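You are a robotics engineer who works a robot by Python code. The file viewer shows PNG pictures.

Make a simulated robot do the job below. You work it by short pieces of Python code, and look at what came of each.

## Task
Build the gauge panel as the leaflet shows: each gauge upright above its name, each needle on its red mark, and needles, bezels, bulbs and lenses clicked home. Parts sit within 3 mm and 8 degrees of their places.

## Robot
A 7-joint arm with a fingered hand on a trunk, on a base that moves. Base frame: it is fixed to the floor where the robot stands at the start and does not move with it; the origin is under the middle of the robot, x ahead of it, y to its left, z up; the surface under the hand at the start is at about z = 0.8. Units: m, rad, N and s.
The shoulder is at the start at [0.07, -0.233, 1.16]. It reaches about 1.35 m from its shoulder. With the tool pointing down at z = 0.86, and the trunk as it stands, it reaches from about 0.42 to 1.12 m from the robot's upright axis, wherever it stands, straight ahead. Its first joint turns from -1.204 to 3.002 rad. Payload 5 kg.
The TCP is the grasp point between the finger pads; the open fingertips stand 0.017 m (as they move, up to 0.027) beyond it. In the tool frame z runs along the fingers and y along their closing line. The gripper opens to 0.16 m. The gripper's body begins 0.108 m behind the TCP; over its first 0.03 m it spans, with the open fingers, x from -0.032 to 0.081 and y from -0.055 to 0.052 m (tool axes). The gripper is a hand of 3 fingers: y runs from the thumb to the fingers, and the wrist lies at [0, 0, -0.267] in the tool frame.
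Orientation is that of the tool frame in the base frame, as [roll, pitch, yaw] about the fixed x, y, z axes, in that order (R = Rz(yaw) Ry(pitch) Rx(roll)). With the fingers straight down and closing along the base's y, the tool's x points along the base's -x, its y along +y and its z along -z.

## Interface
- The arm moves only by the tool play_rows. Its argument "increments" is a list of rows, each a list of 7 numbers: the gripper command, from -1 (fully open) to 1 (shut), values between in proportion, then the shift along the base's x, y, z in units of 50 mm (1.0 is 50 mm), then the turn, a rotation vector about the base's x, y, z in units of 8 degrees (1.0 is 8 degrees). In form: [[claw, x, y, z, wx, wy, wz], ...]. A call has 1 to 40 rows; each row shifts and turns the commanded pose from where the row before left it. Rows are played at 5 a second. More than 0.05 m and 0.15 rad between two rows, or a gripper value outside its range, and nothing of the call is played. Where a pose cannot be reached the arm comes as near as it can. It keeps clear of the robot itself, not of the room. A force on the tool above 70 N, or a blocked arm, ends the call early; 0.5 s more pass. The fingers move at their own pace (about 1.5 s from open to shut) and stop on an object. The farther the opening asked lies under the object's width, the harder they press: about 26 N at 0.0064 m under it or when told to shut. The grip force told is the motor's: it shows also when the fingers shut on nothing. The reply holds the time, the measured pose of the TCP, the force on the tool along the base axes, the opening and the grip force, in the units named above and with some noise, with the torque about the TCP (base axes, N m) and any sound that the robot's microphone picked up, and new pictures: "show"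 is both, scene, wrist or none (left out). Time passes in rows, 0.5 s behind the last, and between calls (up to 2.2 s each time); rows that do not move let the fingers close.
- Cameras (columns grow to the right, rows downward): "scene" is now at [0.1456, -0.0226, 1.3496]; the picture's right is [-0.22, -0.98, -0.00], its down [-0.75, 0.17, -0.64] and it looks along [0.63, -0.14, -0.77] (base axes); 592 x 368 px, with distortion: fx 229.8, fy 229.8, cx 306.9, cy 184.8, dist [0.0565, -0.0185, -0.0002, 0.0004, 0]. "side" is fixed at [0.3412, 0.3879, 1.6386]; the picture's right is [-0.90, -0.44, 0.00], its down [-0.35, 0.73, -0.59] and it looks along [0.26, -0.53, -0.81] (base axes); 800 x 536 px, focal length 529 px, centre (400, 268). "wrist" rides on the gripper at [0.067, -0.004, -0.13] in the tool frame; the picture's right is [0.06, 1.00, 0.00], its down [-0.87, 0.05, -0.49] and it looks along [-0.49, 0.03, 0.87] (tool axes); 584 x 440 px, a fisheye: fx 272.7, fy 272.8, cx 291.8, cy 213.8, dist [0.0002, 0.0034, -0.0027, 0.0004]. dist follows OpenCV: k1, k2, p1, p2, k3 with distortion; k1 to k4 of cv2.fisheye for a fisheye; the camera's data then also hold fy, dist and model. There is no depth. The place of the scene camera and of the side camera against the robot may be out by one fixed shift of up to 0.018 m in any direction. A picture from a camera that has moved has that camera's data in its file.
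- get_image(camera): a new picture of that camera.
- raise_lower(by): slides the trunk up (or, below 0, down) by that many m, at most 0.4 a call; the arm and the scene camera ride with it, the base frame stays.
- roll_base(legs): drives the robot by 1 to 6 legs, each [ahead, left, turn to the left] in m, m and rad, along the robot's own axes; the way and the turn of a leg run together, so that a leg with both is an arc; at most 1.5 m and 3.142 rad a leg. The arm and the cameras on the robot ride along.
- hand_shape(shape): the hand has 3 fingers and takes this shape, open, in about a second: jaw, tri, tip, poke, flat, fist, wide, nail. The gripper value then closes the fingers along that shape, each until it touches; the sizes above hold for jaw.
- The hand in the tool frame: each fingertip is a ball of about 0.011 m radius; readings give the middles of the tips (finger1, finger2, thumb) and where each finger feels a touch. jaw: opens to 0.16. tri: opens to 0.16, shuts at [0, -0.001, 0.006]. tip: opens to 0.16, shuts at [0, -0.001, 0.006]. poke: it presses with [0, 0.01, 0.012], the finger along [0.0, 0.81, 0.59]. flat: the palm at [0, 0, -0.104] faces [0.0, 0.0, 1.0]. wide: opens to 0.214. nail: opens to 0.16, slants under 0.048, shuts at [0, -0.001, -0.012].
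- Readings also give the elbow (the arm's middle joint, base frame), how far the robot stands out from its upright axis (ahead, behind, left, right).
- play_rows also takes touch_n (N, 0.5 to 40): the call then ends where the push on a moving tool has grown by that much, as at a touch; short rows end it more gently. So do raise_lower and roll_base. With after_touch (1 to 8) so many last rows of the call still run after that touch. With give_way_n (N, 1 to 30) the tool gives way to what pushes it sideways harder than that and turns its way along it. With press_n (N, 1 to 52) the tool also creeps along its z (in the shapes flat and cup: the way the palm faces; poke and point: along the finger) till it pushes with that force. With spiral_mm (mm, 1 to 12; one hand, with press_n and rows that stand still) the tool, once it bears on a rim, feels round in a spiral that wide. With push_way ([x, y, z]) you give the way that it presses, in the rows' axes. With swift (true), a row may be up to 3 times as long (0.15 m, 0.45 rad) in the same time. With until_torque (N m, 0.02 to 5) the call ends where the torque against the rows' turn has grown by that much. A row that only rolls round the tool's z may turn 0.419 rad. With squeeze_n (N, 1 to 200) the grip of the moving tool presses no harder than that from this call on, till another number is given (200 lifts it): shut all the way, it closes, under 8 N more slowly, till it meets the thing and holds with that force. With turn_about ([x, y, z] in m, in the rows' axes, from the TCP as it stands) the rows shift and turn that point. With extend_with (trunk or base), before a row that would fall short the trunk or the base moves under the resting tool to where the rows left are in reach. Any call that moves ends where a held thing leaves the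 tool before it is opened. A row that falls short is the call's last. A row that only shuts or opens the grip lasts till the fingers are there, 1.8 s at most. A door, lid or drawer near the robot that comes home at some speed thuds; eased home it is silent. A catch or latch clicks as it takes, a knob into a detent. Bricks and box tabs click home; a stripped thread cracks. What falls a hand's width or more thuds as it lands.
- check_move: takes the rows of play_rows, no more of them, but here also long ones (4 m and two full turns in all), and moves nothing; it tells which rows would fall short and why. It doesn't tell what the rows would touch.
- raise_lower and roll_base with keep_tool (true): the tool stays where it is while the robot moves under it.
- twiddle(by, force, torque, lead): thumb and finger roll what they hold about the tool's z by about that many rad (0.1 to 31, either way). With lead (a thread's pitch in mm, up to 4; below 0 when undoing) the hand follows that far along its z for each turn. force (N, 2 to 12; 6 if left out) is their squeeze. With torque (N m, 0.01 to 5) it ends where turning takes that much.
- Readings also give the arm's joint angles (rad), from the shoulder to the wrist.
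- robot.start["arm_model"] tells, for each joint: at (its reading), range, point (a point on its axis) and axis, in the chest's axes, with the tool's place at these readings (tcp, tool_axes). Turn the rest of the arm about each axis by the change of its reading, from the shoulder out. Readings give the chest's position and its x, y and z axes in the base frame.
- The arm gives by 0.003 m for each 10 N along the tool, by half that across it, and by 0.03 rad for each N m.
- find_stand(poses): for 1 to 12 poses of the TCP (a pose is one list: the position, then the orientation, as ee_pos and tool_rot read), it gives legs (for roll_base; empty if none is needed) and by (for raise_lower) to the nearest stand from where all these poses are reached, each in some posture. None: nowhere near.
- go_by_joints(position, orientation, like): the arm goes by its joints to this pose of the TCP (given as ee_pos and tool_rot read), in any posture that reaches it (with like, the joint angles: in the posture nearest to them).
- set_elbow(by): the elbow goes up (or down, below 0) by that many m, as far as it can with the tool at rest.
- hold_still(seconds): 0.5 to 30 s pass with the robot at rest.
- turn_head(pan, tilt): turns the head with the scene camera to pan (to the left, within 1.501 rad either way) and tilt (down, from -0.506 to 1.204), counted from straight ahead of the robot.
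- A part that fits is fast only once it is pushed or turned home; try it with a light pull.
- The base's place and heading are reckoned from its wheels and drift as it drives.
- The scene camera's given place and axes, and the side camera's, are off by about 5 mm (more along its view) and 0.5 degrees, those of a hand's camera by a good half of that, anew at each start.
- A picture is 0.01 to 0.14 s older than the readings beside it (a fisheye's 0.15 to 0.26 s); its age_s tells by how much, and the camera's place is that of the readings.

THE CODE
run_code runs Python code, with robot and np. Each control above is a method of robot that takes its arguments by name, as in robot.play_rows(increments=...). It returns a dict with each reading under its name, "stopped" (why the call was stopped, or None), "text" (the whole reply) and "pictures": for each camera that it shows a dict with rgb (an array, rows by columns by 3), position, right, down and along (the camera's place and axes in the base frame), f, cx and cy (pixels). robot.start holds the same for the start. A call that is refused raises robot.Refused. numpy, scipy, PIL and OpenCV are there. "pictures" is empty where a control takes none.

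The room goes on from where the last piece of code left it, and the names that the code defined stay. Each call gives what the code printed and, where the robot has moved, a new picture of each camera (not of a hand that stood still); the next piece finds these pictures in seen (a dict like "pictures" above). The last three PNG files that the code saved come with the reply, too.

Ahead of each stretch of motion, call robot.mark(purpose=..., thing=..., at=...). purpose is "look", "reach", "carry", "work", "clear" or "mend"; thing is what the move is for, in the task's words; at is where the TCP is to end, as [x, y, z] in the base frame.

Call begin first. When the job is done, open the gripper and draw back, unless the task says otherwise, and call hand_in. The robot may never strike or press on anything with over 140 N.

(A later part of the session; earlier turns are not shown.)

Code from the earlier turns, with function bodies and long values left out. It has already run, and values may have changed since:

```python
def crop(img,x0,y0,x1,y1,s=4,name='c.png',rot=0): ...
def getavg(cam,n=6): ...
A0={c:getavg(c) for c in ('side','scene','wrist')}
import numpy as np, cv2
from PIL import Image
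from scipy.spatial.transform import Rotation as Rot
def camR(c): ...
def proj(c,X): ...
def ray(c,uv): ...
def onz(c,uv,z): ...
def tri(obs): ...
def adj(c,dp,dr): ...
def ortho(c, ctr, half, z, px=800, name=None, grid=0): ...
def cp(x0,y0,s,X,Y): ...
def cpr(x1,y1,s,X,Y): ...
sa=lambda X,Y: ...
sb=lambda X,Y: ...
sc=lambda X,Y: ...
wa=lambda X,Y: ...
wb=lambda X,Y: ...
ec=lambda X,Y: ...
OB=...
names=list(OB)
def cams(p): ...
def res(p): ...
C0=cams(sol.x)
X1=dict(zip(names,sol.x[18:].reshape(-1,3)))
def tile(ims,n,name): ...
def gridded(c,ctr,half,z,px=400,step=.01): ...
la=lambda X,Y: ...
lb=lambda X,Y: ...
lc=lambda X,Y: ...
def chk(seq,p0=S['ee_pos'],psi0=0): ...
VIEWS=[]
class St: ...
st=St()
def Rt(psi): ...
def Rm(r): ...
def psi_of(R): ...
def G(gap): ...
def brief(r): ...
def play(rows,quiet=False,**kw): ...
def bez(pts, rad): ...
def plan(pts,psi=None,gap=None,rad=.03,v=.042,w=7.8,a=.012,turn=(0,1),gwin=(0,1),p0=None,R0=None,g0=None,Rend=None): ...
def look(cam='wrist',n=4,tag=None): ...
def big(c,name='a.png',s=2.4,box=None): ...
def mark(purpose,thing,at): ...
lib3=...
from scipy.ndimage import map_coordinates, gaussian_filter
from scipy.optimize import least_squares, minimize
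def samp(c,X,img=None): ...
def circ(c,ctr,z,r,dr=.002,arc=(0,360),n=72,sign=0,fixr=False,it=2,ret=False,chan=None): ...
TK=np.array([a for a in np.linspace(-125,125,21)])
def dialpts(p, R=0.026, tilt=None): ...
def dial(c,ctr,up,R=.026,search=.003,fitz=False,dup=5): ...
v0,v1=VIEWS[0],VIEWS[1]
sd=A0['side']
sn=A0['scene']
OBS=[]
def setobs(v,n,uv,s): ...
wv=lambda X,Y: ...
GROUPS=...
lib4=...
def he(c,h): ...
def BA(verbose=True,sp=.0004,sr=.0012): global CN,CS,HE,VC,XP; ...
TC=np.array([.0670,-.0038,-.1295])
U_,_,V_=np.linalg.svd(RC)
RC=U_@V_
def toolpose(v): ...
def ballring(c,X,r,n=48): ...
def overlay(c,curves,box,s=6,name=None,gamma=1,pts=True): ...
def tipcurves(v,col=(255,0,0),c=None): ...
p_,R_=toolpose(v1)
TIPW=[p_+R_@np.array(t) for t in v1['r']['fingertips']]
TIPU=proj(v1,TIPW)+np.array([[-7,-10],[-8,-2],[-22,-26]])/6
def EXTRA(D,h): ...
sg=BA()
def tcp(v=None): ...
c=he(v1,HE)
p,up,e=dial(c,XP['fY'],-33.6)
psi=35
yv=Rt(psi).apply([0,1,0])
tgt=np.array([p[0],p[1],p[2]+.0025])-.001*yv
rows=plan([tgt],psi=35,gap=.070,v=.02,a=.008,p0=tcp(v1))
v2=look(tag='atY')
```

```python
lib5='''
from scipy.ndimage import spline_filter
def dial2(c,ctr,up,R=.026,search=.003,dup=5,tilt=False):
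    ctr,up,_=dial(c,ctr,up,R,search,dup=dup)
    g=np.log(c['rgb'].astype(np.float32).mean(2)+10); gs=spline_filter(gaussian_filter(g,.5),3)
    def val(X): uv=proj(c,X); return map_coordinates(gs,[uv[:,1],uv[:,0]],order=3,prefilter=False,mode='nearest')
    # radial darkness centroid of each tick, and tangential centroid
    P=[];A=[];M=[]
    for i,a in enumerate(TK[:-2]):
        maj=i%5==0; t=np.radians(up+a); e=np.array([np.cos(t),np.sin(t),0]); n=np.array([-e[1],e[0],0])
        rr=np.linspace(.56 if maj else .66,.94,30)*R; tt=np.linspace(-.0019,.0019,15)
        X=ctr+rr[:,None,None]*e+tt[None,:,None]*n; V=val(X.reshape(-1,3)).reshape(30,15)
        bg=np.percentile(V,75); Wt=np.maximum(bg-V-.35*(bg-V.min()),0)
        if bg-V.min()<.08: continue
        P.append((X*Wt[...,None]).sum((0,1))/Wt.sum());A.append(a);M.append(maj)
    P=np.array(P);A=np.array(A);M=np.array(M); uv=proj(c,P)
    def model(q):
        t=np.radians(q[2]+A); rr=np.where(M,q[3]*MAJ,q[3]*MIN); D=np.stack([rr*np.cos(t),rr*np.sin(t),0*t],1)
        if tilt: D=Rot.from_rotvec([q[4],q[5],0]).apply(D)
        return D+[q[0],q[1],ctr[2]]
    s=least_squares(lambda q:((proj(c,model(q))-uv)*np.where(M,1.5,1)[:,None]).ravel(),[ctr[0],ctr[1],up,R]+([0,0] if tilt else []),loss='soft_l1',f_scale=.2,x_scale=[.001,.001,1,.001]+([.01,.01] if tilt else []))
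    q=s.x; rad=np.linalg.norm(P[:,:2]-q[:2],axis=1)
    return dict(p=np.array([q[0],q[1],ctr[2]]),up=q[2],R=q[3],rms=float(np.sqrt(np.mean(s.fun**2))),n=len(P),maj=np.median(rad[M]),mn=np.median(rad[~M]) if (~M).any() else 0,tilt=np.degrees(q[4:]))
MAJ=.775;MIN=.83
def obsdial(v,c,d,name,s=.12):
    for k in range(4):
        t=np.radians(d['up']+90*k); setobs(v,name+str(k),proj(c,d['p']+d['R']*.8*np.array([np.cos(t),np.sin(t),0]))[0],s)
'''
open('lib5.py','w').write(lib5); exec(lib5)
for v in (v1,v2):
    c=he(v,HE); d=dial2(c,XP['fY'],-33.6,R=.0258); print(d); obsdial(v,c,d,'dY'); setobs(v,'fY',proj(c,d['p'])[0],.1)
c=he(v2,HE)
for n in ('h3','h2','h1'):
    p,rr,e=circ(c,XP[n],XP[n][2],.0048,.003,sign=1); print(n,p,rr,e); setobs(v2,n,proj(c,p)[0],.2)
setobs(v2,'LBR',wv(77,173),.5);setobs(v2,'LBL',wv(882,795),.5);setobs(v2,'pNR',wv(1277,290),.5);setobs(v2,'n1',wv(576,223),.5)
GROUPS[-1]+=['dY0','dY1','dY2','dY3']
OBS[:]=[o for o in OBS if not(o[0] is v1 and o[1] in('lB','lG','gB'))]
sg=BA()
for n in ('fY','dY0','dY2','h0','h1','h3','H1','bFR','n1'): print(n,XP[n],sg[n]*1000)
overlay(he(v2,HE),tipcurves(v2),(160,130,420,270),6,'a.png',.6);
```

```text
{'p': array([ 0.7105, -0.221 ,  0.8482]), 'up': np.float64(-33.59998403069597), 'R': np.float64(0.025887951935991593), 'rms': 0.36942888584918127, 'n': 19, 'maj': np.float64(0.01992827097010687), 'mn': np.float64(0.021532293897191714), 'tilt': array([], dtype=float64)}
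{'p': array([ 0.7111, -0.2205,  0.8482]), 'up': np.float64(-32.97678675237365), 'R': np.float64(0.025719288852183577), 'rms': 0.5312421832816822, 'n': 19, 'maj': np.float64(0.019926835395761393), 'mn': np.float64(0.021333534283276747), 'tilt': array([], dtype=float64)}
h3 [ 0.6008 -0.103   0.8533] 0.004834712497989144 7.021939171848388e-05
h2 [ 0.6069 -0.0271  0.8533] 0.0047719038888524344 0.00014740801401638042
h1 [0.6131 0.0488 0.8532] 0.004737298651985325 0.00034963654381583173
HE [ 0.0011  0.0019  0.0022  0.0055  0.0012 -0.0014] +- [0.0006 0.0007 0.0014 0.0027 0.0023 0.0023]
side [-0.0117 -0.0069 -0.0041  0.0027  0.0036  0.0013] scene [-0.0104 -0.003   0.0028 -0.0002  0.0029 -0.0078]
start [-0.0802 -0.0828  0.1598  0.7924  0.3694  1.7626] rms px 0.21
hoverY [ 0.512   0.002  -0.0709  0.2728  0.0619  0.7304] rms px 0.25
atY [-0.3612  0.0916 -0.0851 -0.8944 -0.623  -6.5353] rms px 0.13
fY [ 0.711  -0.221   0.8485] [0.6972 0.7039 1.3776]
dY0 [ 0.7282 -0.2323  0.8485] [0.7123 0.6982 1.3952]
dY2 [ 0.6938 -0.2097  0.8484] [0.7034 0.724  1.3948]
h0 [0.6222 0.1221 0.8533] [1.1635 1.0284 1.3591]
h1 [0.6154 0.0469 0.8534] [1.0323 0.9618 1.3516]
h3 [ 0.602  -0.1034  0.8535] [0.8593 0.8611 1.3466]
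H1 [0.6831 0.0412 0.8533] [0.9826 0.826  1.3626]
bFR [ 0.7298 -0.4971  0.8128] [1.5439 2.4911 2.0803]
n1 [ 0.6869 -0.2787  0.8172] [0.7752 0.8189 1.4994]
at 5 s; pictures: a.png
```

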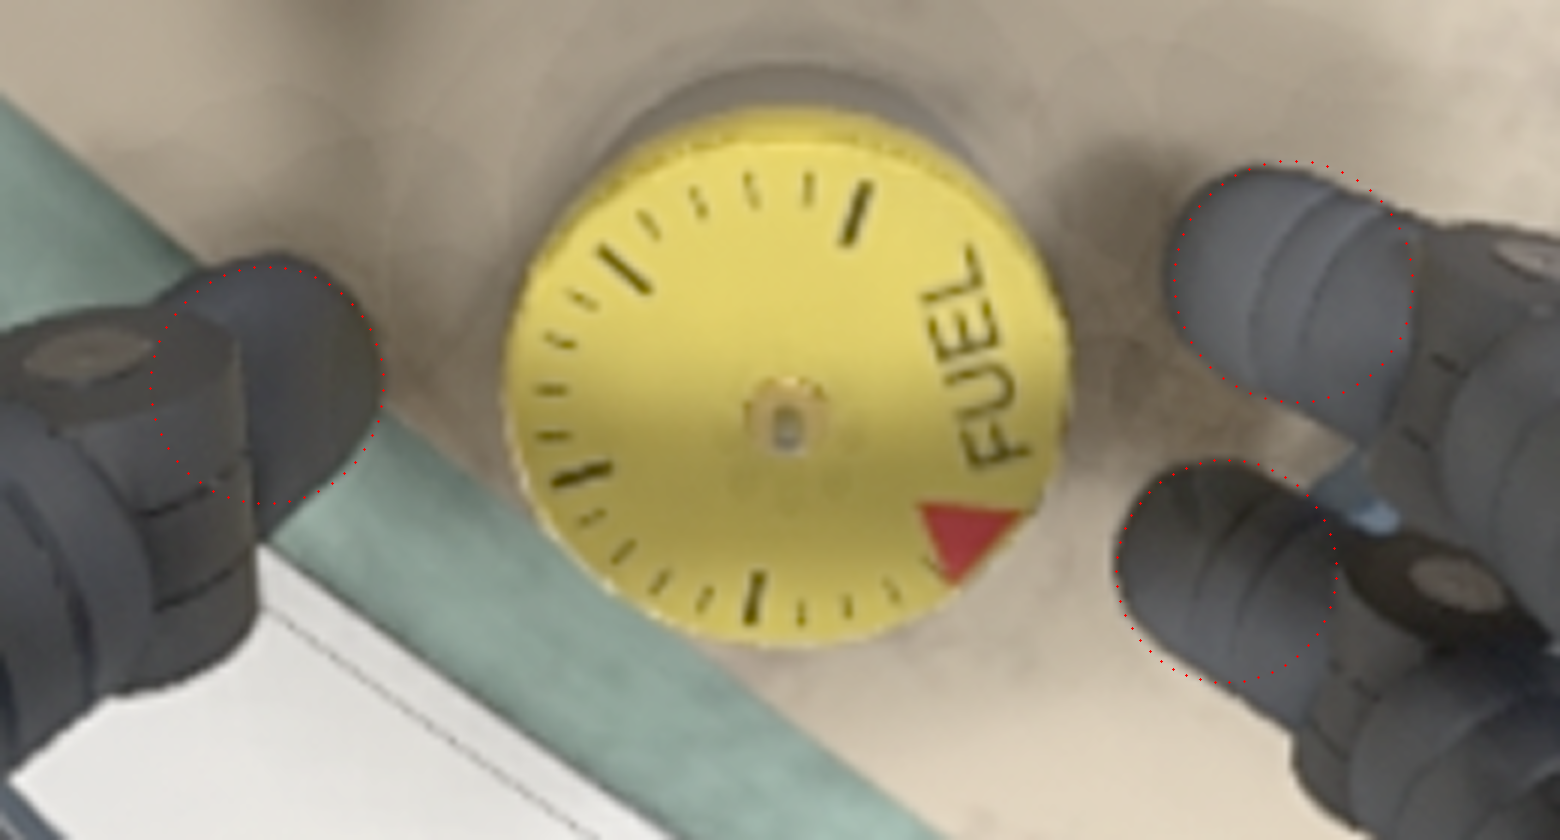

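```python
r=play([[G(.06),0,0,-.0015/.05,0,0,0],[1,0,0,0,0,0,0],[1,0,0,0,0,0,0]],squeeze_n=12)
v3=look(tag='heldY'); print(tcp(v3))
c=he(v3,HE); d=dial2(c,XP['fY'],-33.6,R=.0258,tilt=True); print(d)
p_,R_=toolpose(v3); print('in tool',R_.T@(d['p']-p_))
overlay(c,tipcurves(v3),(160,130,420,270),6,'a.png',.6);
```

```text
t 6.8 pos [0.711, -0.2217, 0.8507] psi 35.27 tilt [-0.13  0.09] F [-0.3, 0.8, 0.6] M [-0.02, 0.01, -0.01] gap 0.0451 grip 11.9 stop None
    mean force: [0.04, -0.28, 0.02]
    fingertips: [[0.0152, 0.0347, 0.0061], [-0.0149, 0.0335, 0.0057], [-0.0001, -0.0313, 0.0036]]
    touch: [[0.0115, 0.026, 0.0058], [-0.0117, 0.0257, 0.0075], [0.0007, -0.0238, 0.0031]]
    joint angles: [2.073, 0.665, -2.166, 1.974, -1.175, 0.251, 0.627]
    joints allow a turn about the tool's z of: [2.443, -3.665]
[ 0.7122 -0.2213  0.8499]
{'p': array([ 0.7105, -0.2208,  0.8485]), 'up': np.float64(-33.6263474634507), 'R': np.float64(0.025769855413374024), 'rms': 0.7034035939684301, 'n': 19, 'maj': np.float64(0.019604878112640018), 'mn': np.float64(0.020937650701974377), 'tilt': array([-5.567 , -0.3852])}
in tool [0.001  0.0014 0.0014]
at 7 s; pictures: scene, wrist, side, a.png
```

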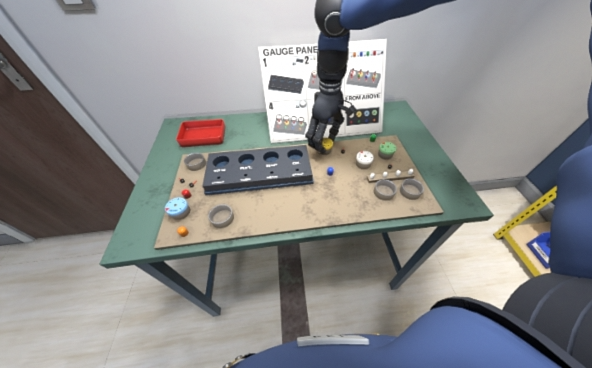

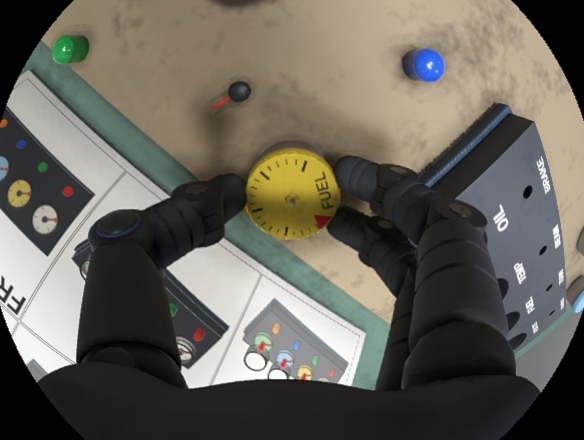

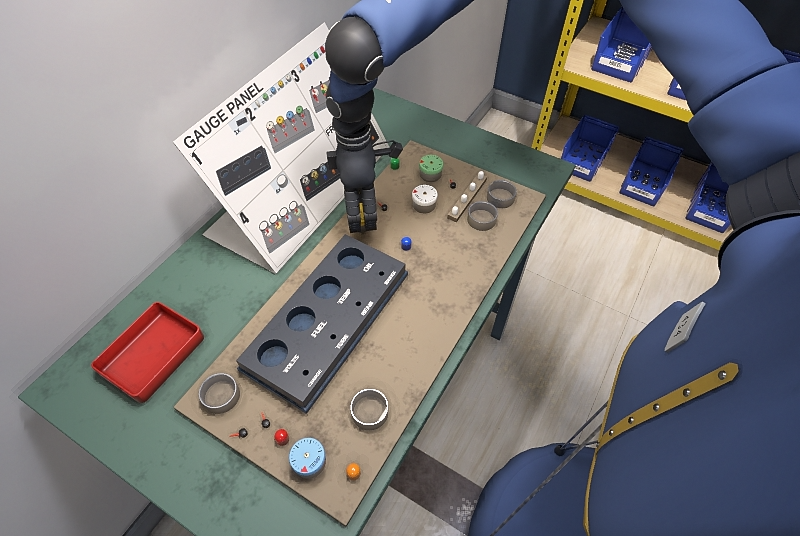

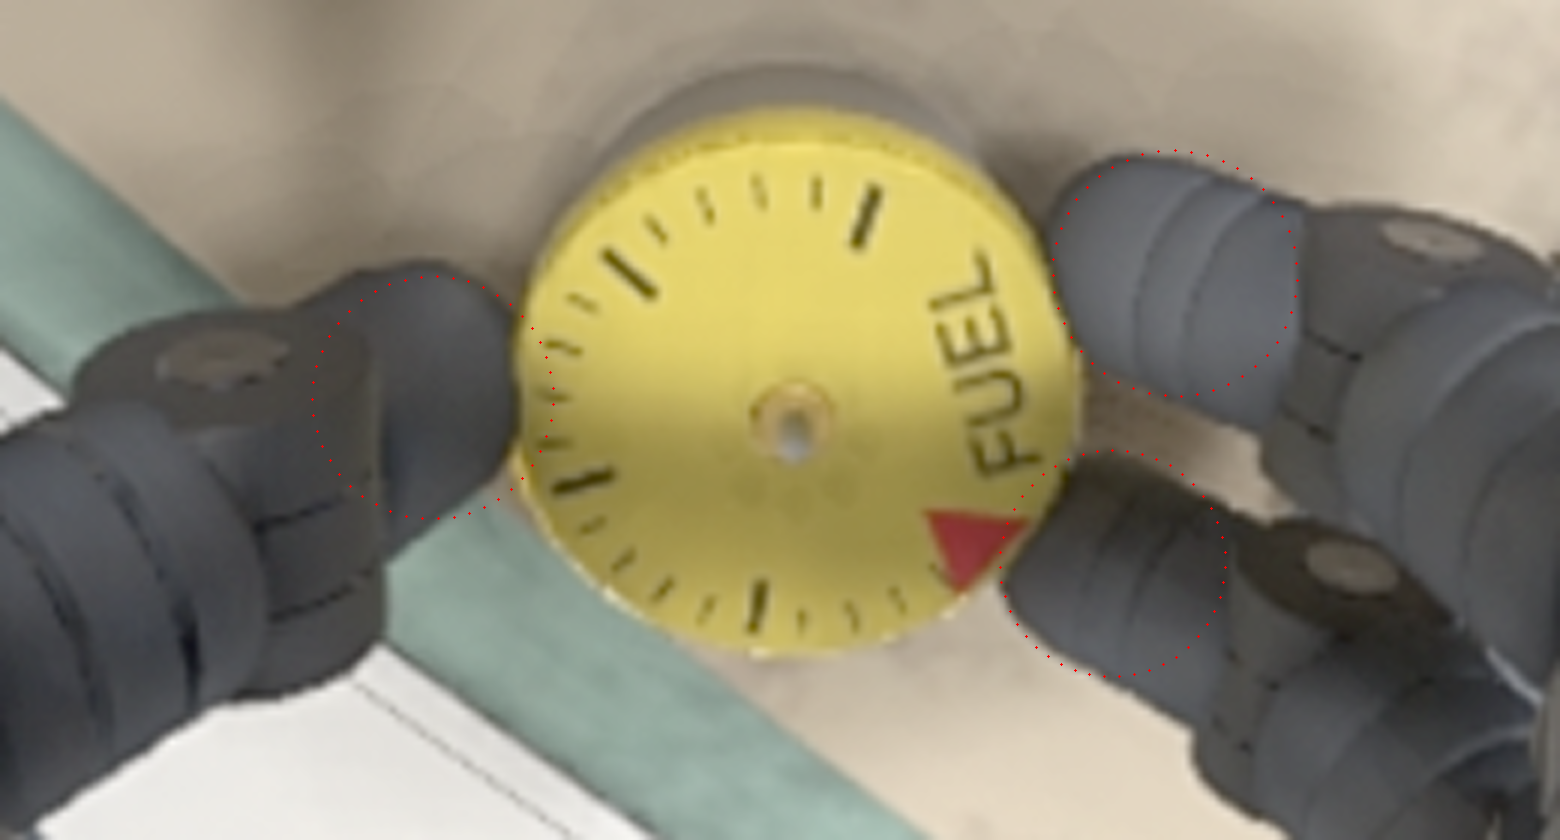

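```python
p0=tcp(v3); off=np.array([.001,.0014,0]); psi=63.5
tgt=XP['H1']-Rt(psi).apply(off); tgt[2]=.899
rows=plan([[p0[0],p0[1],.922],[tgt[0],tgt[1],.922],tgt],psi=psi,rad=.02,turn=(.03,-.02),p0=p0); print(np.array(rows))
mark('carry','FUEL gauge',[tgt[0],tgt[1],.868])
r=play(rows)
v4=look(tag='overH1'); print(tcp(v4),tgt); big(v4,'a.png',2.4)
s=look('side'); crop(s['rgb'],240,250,380,380,8,'b.png');
```

```text
[[ 1.      0.      0.      0.1326  0.      0.      0.    ]
 [ 1.      0.      0.      0.3465  0.      0.      0.    ]
 [ 1.     -0.      0.      0.5614 -0.0002 -0.0011  0.1849]
 [ 1.     -0.0583  0.5586  0.3907 -0.0004 -0.0025  0.4115]
 [ 1.     -0.0825  0.7902  0.0106 -0.0007 -0.0031  0.5225]
 [ 1.     -0.0825  0.7906  0.     -0.001  -0.0032  0.5722]
 [ 1.     -0.0825  0.7906  0.     -0.0012 -0.0031  0.5777]
 [ 1.     -0.0825  0.7906  0.     -0.0013 -0.0028  0.5392]
 [ 1.     -0.0787  0.7538 -0.0001 -0.0012 -0.0022  0.4377]
 [ 1.     -0.0572  0.5486 -0.0845 -0.0008 -0.0012  0.2532]
 [ 1.     -0.0235  0.2251 -0.2432 -0.0001 -0.0001  0.0298]
 [ 1.     -0.0008  0.0073 -0.1321  0.      0.      0.    ]]
t 9.6 pos [0.682, 0.0426, 0.8979] psi 63.40 tilt [0.13 0.06] F [0.0, 0.2, -1.5] M [-0.02, -0.03, -0.01] gap 0.045 grip 12.3 stop None
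    fingertips: [[0.0152, 0.0347, 0.0061], [-0.0149, 0.0335, 0.0057], [-0.0001, -0.0313, 0.0036]]
    touch: [[0.0122, 0.0258, 0.0062], [-0.0123, 0.0257, 0.0064], [0.0001, -0.0236, 0.0051]]
    joint angles: [2.066, 0.265, -1.997, 1.901, -1.148, 0.354, 0.504]
    joints allow a turn about the tool's z of: [2.443, -3.665]
[0.6856 0.0411 0.8992] [0.6848 0.0414 0.899 ]
at 10 s; pictures: scene, wrist, side, a.png, b.png
```

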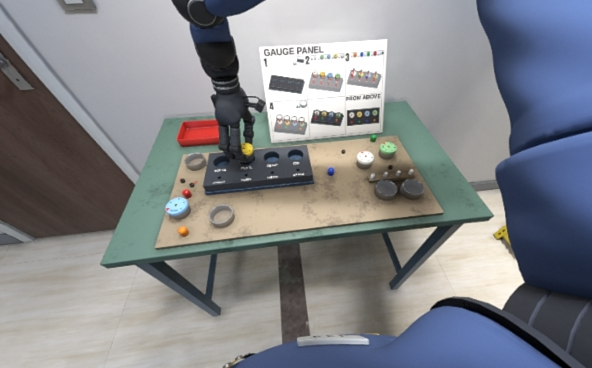

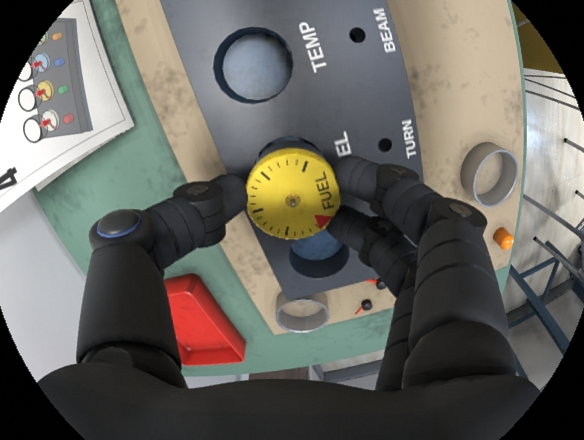

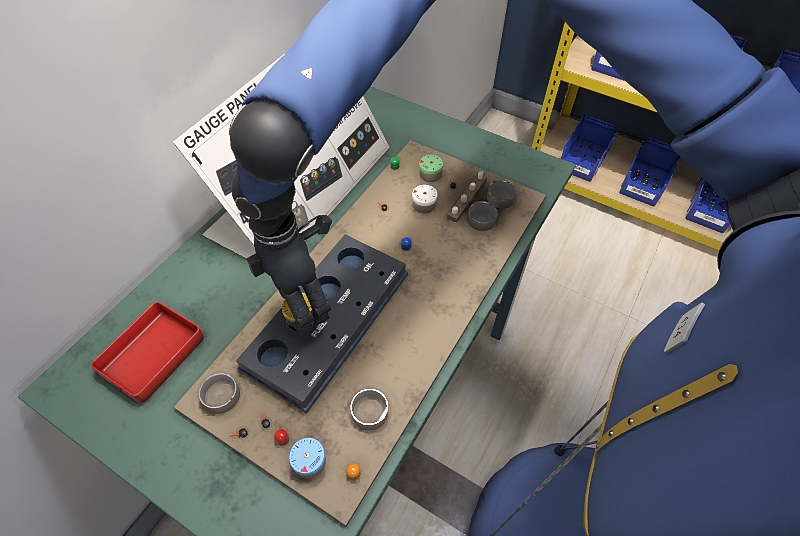

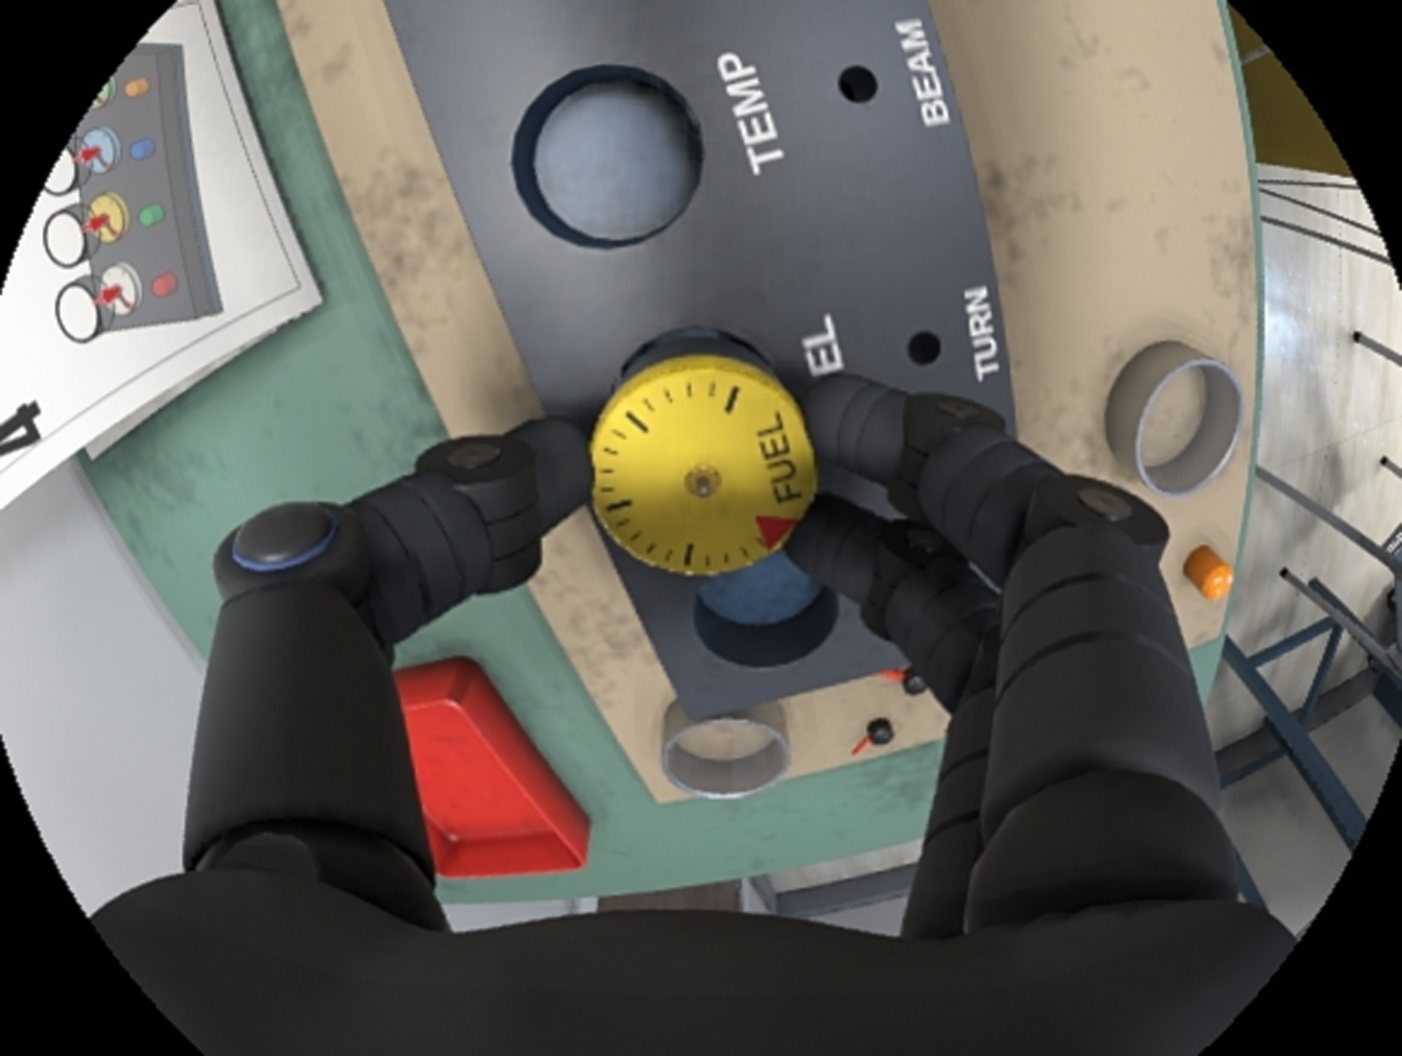

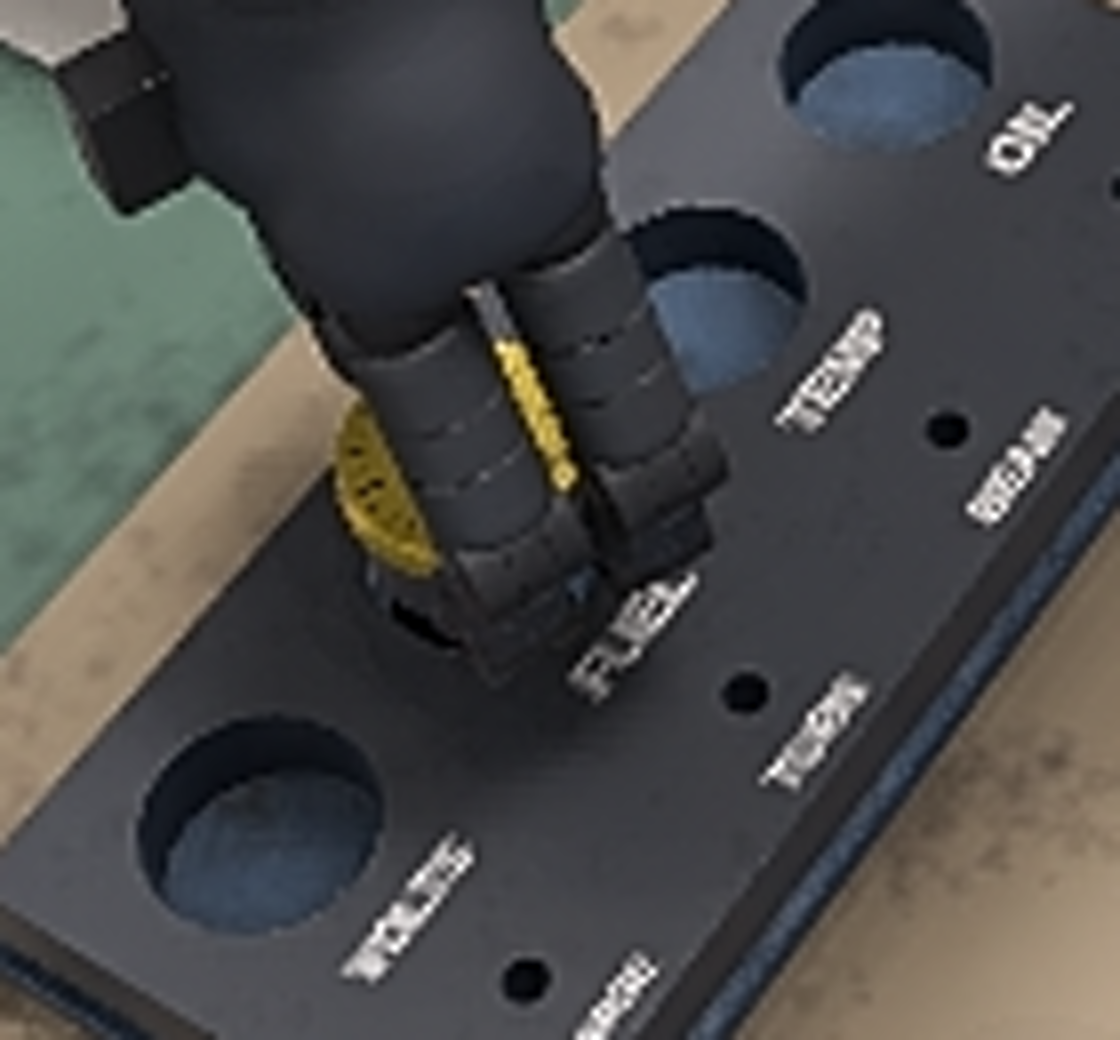

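```python
print(seen['wrist']['position'],v4['position'],seen['wrist'].keys())
c=he(v4,HE); Zp=XP['h1'][2]
for n,r0,arc in (('h2',.0048,(0,360)),('h1',.0048,(0,360)),('H2',.0249,(0,360)),('H0',.0249,(20,150))):
    p,rr,e,E=circ(c,XP[n],Zp,r0,.004,sign=1,arc=arc,fixr=(n=='H0'),ret=True,it=3); print(n,p,rr,e,p-XP[n]); setobs(v4,n,proj(c,p)[0],.12 if n!='H0' else .4)
setobs(v4,'pFL',wv(690,719),.5);setobs(v4,'n3',wv(879,731),.5);setobs(v4,'bFL',wv(661,803),.5);setobs(v4,'LBL',wv(322,302),.7)
for n,arc in (('z0',(0,360)),('z1',(0,360))):
    print(n,proj(c,XP[n])[0]*2.4+.7)
sg=BA(sp=.0008,sr=.003)
for n in ('fY','h0','h1','h2','h3','H0','H1','H2','H3','bFR','n1'): print(n,XP[n],sg[n]*1000)
ring=lambda p,r,n=72:np.array(p)+r*np.stack([np.cos(np.linspace(0,2*np.pi,n)),np.sin(np.linspace(0,2*np.pi,n)),np.zeros(n)],1)
c=VC[-1]
d=dial2(c,[*XP['H1'][:2],.8975],-5,R=.0258);print(d)
overlay(c,[(ring(XP['H%d'%i],.0249),(255,0,0)) for i in range(3)]+[(ring(d['p'],.026),(0,0,255))],(200,10,400,290),5,'a.png',.6);
```

```text
[ 0.6587 -0.0206  1.0286] [ 0.6587 -0.0206  1.0286] dict_keys(['position', 'right', 'down', 'along', 'f', 'cx', 'cy', 'fy', 'dist', 'model', 'age_s', 'rgb'])
h2 [ 0.6116 -0.0276  0.8534] 0.005043954267875237 2.1790608393825166e-05 [ 0.0029  0.0006 -0.    ]
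h1 [0.6184 0.0473 0.8534] 0.0048951842113637 3.7831433270135804e-05 [0.003  0.0004 0.    ]
H2 [ 0.6787 -0.0336  0.8534] 0.024868378421527445 9.519873243762564e-05 [0.0025 0.0002 0.0001]
H0 [0.6922 0.1157 0.8534] 0.0249 7.584963511565214e-05 [ 0.0026 -0.0006  0.0001]
z0 [731.8749 757.7034]
z1 [1197.0507  427.076 ]
HE [ 0.0016  0.0016  0.0027  0.0025 -0.0004 -0.0002] +- [0.0006 0.0007 0.0013 0.0024 0.0025 0.0028]
side [-0.0111 -0.0047 -0.0043  0.0027  0.0027 -0.0005] scene [-0.0103 -0.0013  0.0021 -0.      0.0024 -0.0094]
start [ 0.1803 -0.2293  0.3756  2.5166 -0.1157  1.9122] rms px 0.26
hoverY [ 1.0642  0.1435 -0.3099 -0.7416  0.256   0.2903] rms px 0.24
atY [-0.217   0.239  -0.2644 -2.1636 -3.2434 -8.0884] rms px 0.11
overH1 [-0.8689 -0.1261  0.2111  0.3351  2.5787  1.6959] rms px 0.27
fY [ 0.7118 -0.2205  0.8473] [0.8611 0.8219 1.526 ]
h0 [0.6236 0.1233 0.8521] [1.0599 1.1118 1.5129]
h1 [0.6167 0.0481 0.8522] [0.9331 0.9617 1.5048]
h2 [ 0.6099 -0.0272  0.8522] [0.8554 0.8739 1.4891]
h3 [ 0.6029 -0.1025  0.8522] [0.8323 0.854  1.4921]
H0 [0.691  0.1174 0.8521] [1.0316 1.0705 1.5039]
H1 [0.6844 0.042  0.8521] [0.9262 0.9214 1.5083]
H2 [ 0.6773 -0.0332  0.8521] [0.825  0.8181 1.5081]
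H3 [ 0.6705 -0.1085  0.8521] [0.8297 0.8192 1.5078]
bFR [ 0.7302 -0.4966  0.8119] [1.755  2.3743 1.8949]
n1 [ 0.6877 -0.2784  0.8156] [0.9649 0.9528 1.6411]
{'p': array([0.6824, 0.042 , 0.8975]), 'up': np.float64(-5.439396763213696), 'R': np.float64(0.02578269670343493), 'rms': 0.6735441740625463, 'n': 19, 'maj': np.float64(0.019968638592981328), 'mn': np.float64(0.021346623373243386), 'tilt': array([], dtype=float64)}
at 10 s; pictures: a.png
```

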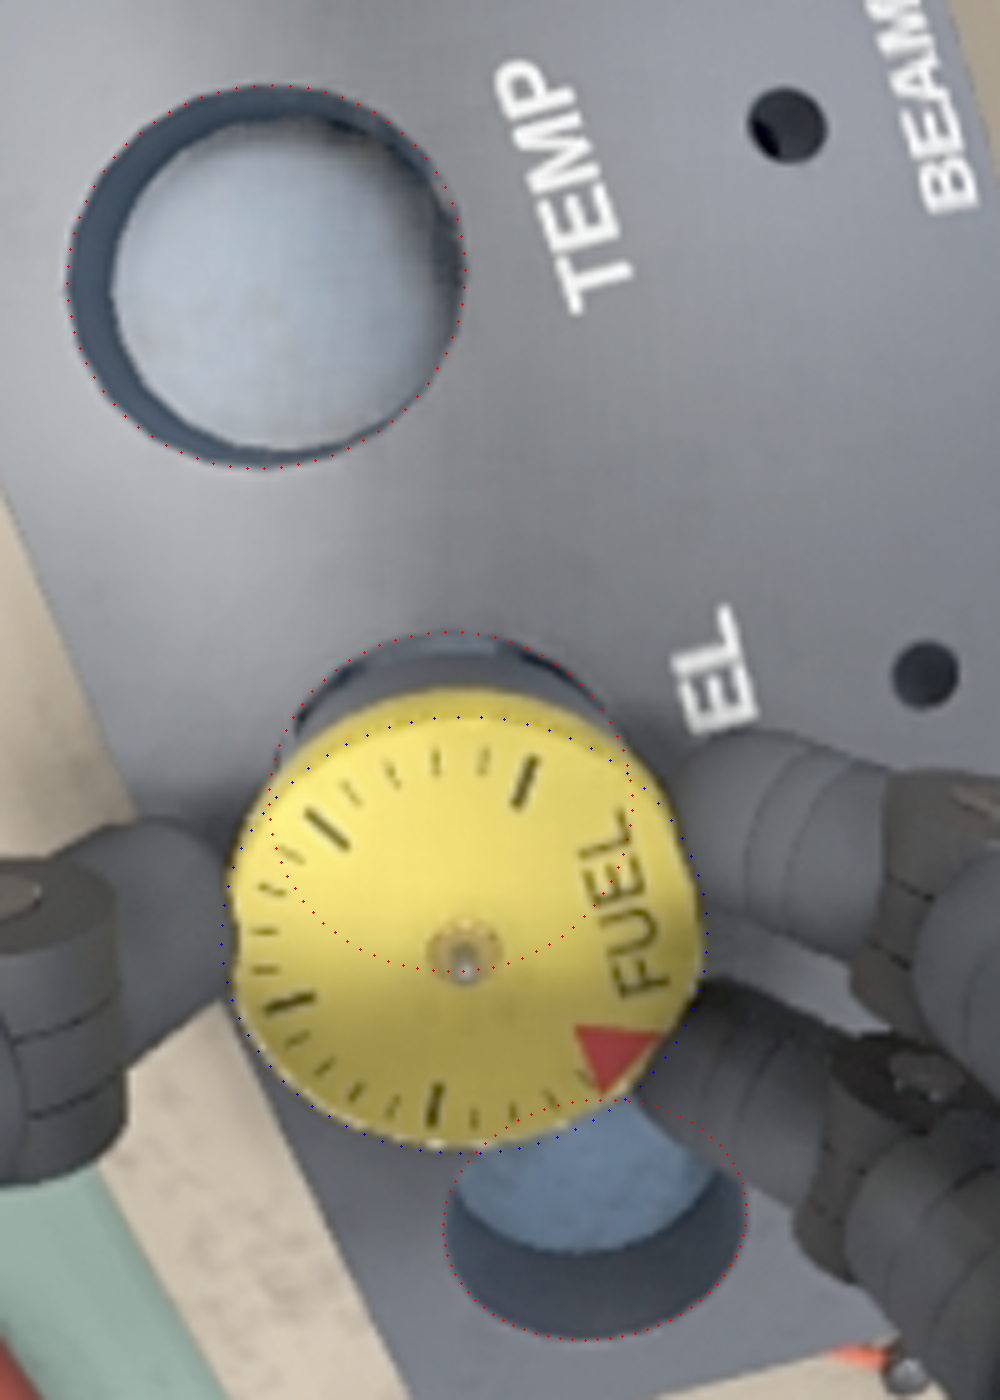

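```python
def ticks(c,ctr,up,R):
    g=np.log(c['rgb'].astype(np.float32).mean(2)+10); gs=spline_filter(gaussian_filter(g,.5),3)
    def val(X): uv=proj(c,X); return map_coordinates(gs,[uv[:,1],uv[:,0]],order=3,prefilter=False,mode='nearest')
    out={}
    for i,a in enumerate(TK[:-2]):
        maj=i%5==0; t=np.radians(up+a); e=np.array([np.cos(t),np.sin(t),0]); n=np.array([-e[1],e[0],0])
        rr=np.linspace(.58 if maj else .68,.935,30)*R; tt=np.linspace(-.0021,.0021,17)
        X=ctr+rr[:,None,None]*e+tt[None,:,None]*n; V=val(X.reshape(-1,3)).reshape(30,17)
        bg=(V[:,:2].mean(1)+V[:,-2:].mean(1))[:,None]/2; D=bg-V
        if D.max()<.06: continue
        Wt=np.clip(D-.25*D.max(),0,.4*D.max())
        out[i]=(X*Wt[...,None]).sum((0,1))/Wt.sum()
    return out
for v,c,z in ((v1,VC[1],XP['fY'][2]),(v2,VC[2],XP['fY'][2]),(v4,VC[3],.8975)):
    ctr=XP['fY'] if v is not v4 else d['p']; up=-33.5 if v is not v4 else -5.4
    dd=dial2(c,[*ctr[:2],z],up,R=.0258); T=ticks(c,dd['p'],dd['up'],.0258)
    print(v['tag'],dd['p'],dd['up'])
    print(np.round([((np.degrees(np.arctan2(*(T[i]-dd['p'])[1::-1]))-dd['up']+180)%360-180-TK[i]) for i in T],1))
    print(np.round([np.linalg.norm((T[i]-dd['p'])[:2])*1000 for i in T],2))
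    ps=psi_of(Rm(v['r']))
    print('far arc',circ(c,dd['p'],z,.0257,.0015,arc=(ps-60,ps+60),chan=[-1,-1,1] ,fixr=False))
    print('all',circ(c,dd['p'],z,.0257,.001))
im=[ortho(VC[2],XP['fY'],.034,XP['fY'][2],800)[0],ortho(VC[3],d['p'],.034,.8975,800)[0]]; tile(im,2,'a.png');
```

```text
hoverY [ 0.7119 -0.2205  0.8473] -33.716568884947506
[-0.1 -0.4  0.6  0.1  0.  -0.2  0.1 -0.2  0.2  0.4 -0.  -0.3 -0.4 -0.2 -0.2  0.2  0.9 -0.1 -0. ]
[20.07 21.45 22.06 21.78 21.46 19.88 21.39 21.45 21.54 21.71 20.07 21.55 21.56 21.4  21.55 19.84 21.89 20.48 21.69]
far arc (array([ 0.7116, -0.2209,  0.8473]), np.float64(0.025831916103965367), 0.00018813611990647384)
all (array([ 0.7117, -0.2205,  0.8473]), np.float64(0.025685627297862036), 0.0002620693890008109)
atY [ 0.7119 -0.2204  0.8473] -33.57616707102529
[-0.3 -0.4  0.2  0.1  0.  -0.2  0.1 -0.1  0.5  0.4  0.  -0.1 -0.2 -0.  -0.1  0.1  0.4  0.  -0.1]
[20.02 21.55 21.61 21.49 21.76 19.95 21.25 21.36 21.51 21.63 20.16 21.48 21.47 21.8  21.43 20.28 21.71 21.62 21.7 ]
far arc (array([ 0.7114, -0.2211,  0.8473]), np.float64(0.026158868699459627), 9.223890441093299e-05)
all (array([ 0.7118, -0.2206,  0.8473]), np.float64(0.025661472502281214), 0.0002497107505675389)
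overH1 [0.6824 0.042  0.8975] -5.439329704245772
[-0.2 -0.2  0.1 -0.1 -0.  -0.2  0.2 -0.   1.2  0.5  0.2 -0.1 -0.2 -0.  -0.2 -0.   0.4  0.1  0.2]
[20.03 21.37 21.41 21.25 21.33 19.87 21.24 21.48 21.86 21.59 20.01 21.29 21.23 21.46 21.18 19.71 21.24 21.07 21.18]
far arc (array([0.6826, 0.0411, 0.8975]), np.float64(0.025795654350988344), 0.00014178855873812554)
all (array([0.6827, 0.0416, 0.8975]), np.float64(0.025461760611724747), 0.000269651586737649)
at 10 s; pictures: a.png
```

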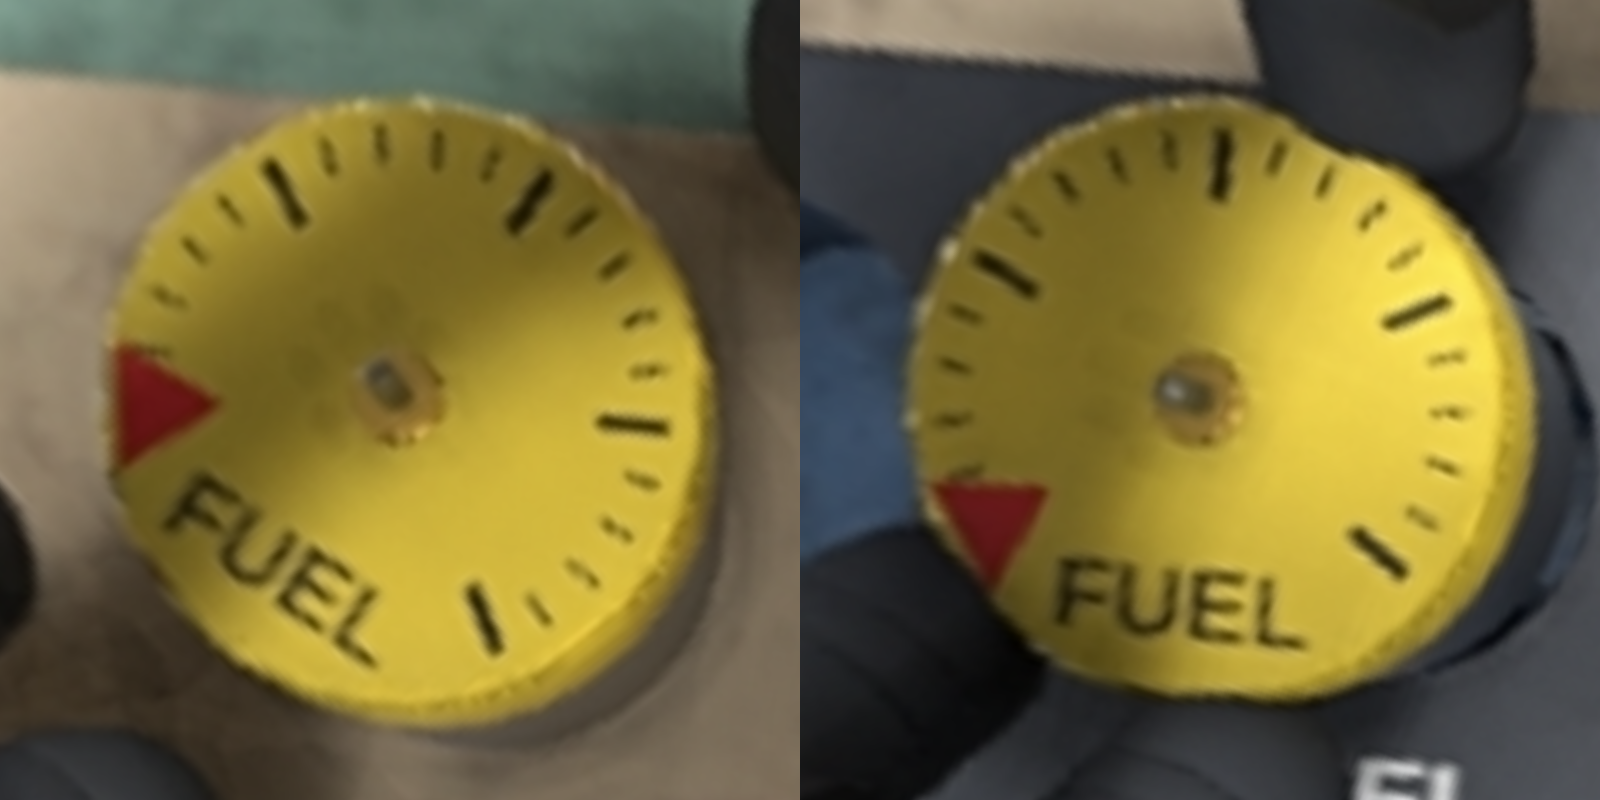

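```python
lib6='''
MAJR=.02008;MINR=.02153
def dialfit(c,ctr,up,search=.003,dup=5,tilt=False,fixz=False):
    ctr=np.array(ctr,float)
    p,up,_=dial(c,ctr,up,.0259,search,dup=dup); q=np.array([*p,up,0,0])
    for it in range(2):
        T=ticks(c,q[:3],q[3],.0259); I=np.array(list(T)); uv=proj(c,np.array(list(T.values()))); M=I%5==0
        def model(q):
            t=np.radians(q[3]+TK[I]); rr=np.where(M,MAJR,MINR); D=np.stack([rr*np.cos(t),rr*np.sin(t),0*t],1)
            return Rot.from_rotvec([q[4],q[5],0]).apply(D)+q[:3]
        s=least_squares(lambda q:np.r_[((proj(c,model(q))-uv)*np.where(M,1.5,1)[:,None]).ravel(),q[4:]*(1 if tilt else 1e3),(q[2]-ctr[2])*(1e5 if fixz else 0)],q,loss='soft_l1',f_scale=.25,x_scale=[.001,.001,.001,1,.01,.01]); q=s.x
    return dict(p=q[:3],up=round(q[3],2),tilt=np.degrees(q[4:]),rms=round(float(np.sqrt(np.mean(s.fun**2))),2),n=len(I),R=.0259)
def ring(p,r,n=72): 
    t=np.linspace(0,2*np.pi,n); return np.array(p)+r*np.stack([np.cos(t),np.sin(t),0*t],1)
def down(dz,dxy=(0,0),step=.004,first=.004,g=None,turn=0,nfirst=2):
    g=st.g if g is None else g; rows=[]
    if np.any(dxy) or turn:
        w=np.array([.6,.4]) if nfirst==2 else np.ones(nfirst)/nfirst
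        for k in w: rows.append([g,dxy[0]*k/.05,dxy[1]*k/.05,-first/nfirst/.05,0,0,turn*k/8])
        dz-=first
    n=int(np.ceil(abs(dz)/step-1e-9))
    return rows+[[g,0,0,-dz/n/.05,0,0,0] for i in range(n)]
'''
open('lib6.py','w').write(lib6); exec(lib6)
for c,g,u in ((VC[1],XP['fY'],-33.6),(VC[2],XP['fY'],-33.6),(VC[3],[.6827,.0426,.8962],-5.4)): print(dialfit(c,g,u,tilt=True)); d=dialfit(c,g,u); print(d)
Hc=2*XP['H2']-XP['H3']; Hc=(Hc+XP['H1']+(XP['H0']+XP['H2'])/2)/3
dxy=(Hc-d['p'])[:2]; print(dxy)
r=play(down(.027,dxy),touch_n=4)
v5=look(tag='inH1'); print(tcp(v5)); big(v5,'a.png',4,(150,60,450,320))
```

```text
{'p': array([ 0.7118, -0.2205,  0.8473]), 'up': np.float64(-33.75), 'tilt': array([-0.6382,  0.0534]), 'rms': 0.29, 'n': 19, 'R': 0.0259}
{'p': array([ 0.7119, -0.2204,  0.8471]), 'up': np.float64(-33.71), 'tilt': array([-0.0002,  0.    ]), 'rms': 0.29, 'n': 19, 'R': 0.0259}
{'p': array([ 0.7118, -0.2204,  0.8476]), 'up': np.float64(-33.65), 'tilt': array([0.058 , 0.0338]), 'rms': 0.18, 'n': 19, 'R': 0.0259}
{'p': array([ 0.7118, -0.2204,  0.8476]), 'up': np.float64(-33.66), 'tilt': array([0.0001, 0.    ]), 'rms': 0.18, 'n': 19, 'R': 0.0259}
{'p': array([0.6825, 0.0423, 0.8968]), 'up': np.float64(-5.51), 'tilt': array([-1.1099, -0.7356]), 'rms': 0.16, 'n': 19, 'R': 0.0259}
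{'p': array([0.6826, 0.0425, 0.8963]), 'up': np.float64(-5.4), 'tilt': array([-0.0012, -0.0007]), 'rms': 0.22, 'n': 19, 'R': 0.0259}
[ 0.0016 -0.0004]
t 11.3 pos [0.6847, 0.0414, 0.8883] psi 63.40 tilt [0.13 0.19] F [-0.7, 0.6, -1.1] M [0.02, 0.06, 0.03] gap 0.0439 grip 12.3 stop stopped in row 6: the force on the tool changed by as much as was asked; the commanded pose now lies on the row's line, as far along as the tool got
    fingertips: [[0.0152, 0.0347, 0.0061], [-0.0153, 0.0331, 0.0062], [0.0005, -0.032, 0.0054]]
    touch: [[0.0115, 0.0264, 0.006], [-0.012, 0.0259, 0.0068], [0.0011, -0.023, 0.0059]]
    joint angles: [2.056, 0.262, -2.011, 1.899, -1.133, 0.34, 0.506]
    joints allow a turn about the tool's z of: [2.443, -3.665]
    stopped in row 6: the force on the tool changed by as much as was asked; the commanded pose now lies on the row's line, as far along as the tool got
[0.6858 0.0419 0.8874]
at 11 s; pictures: scene, wrist, side, a.png
```

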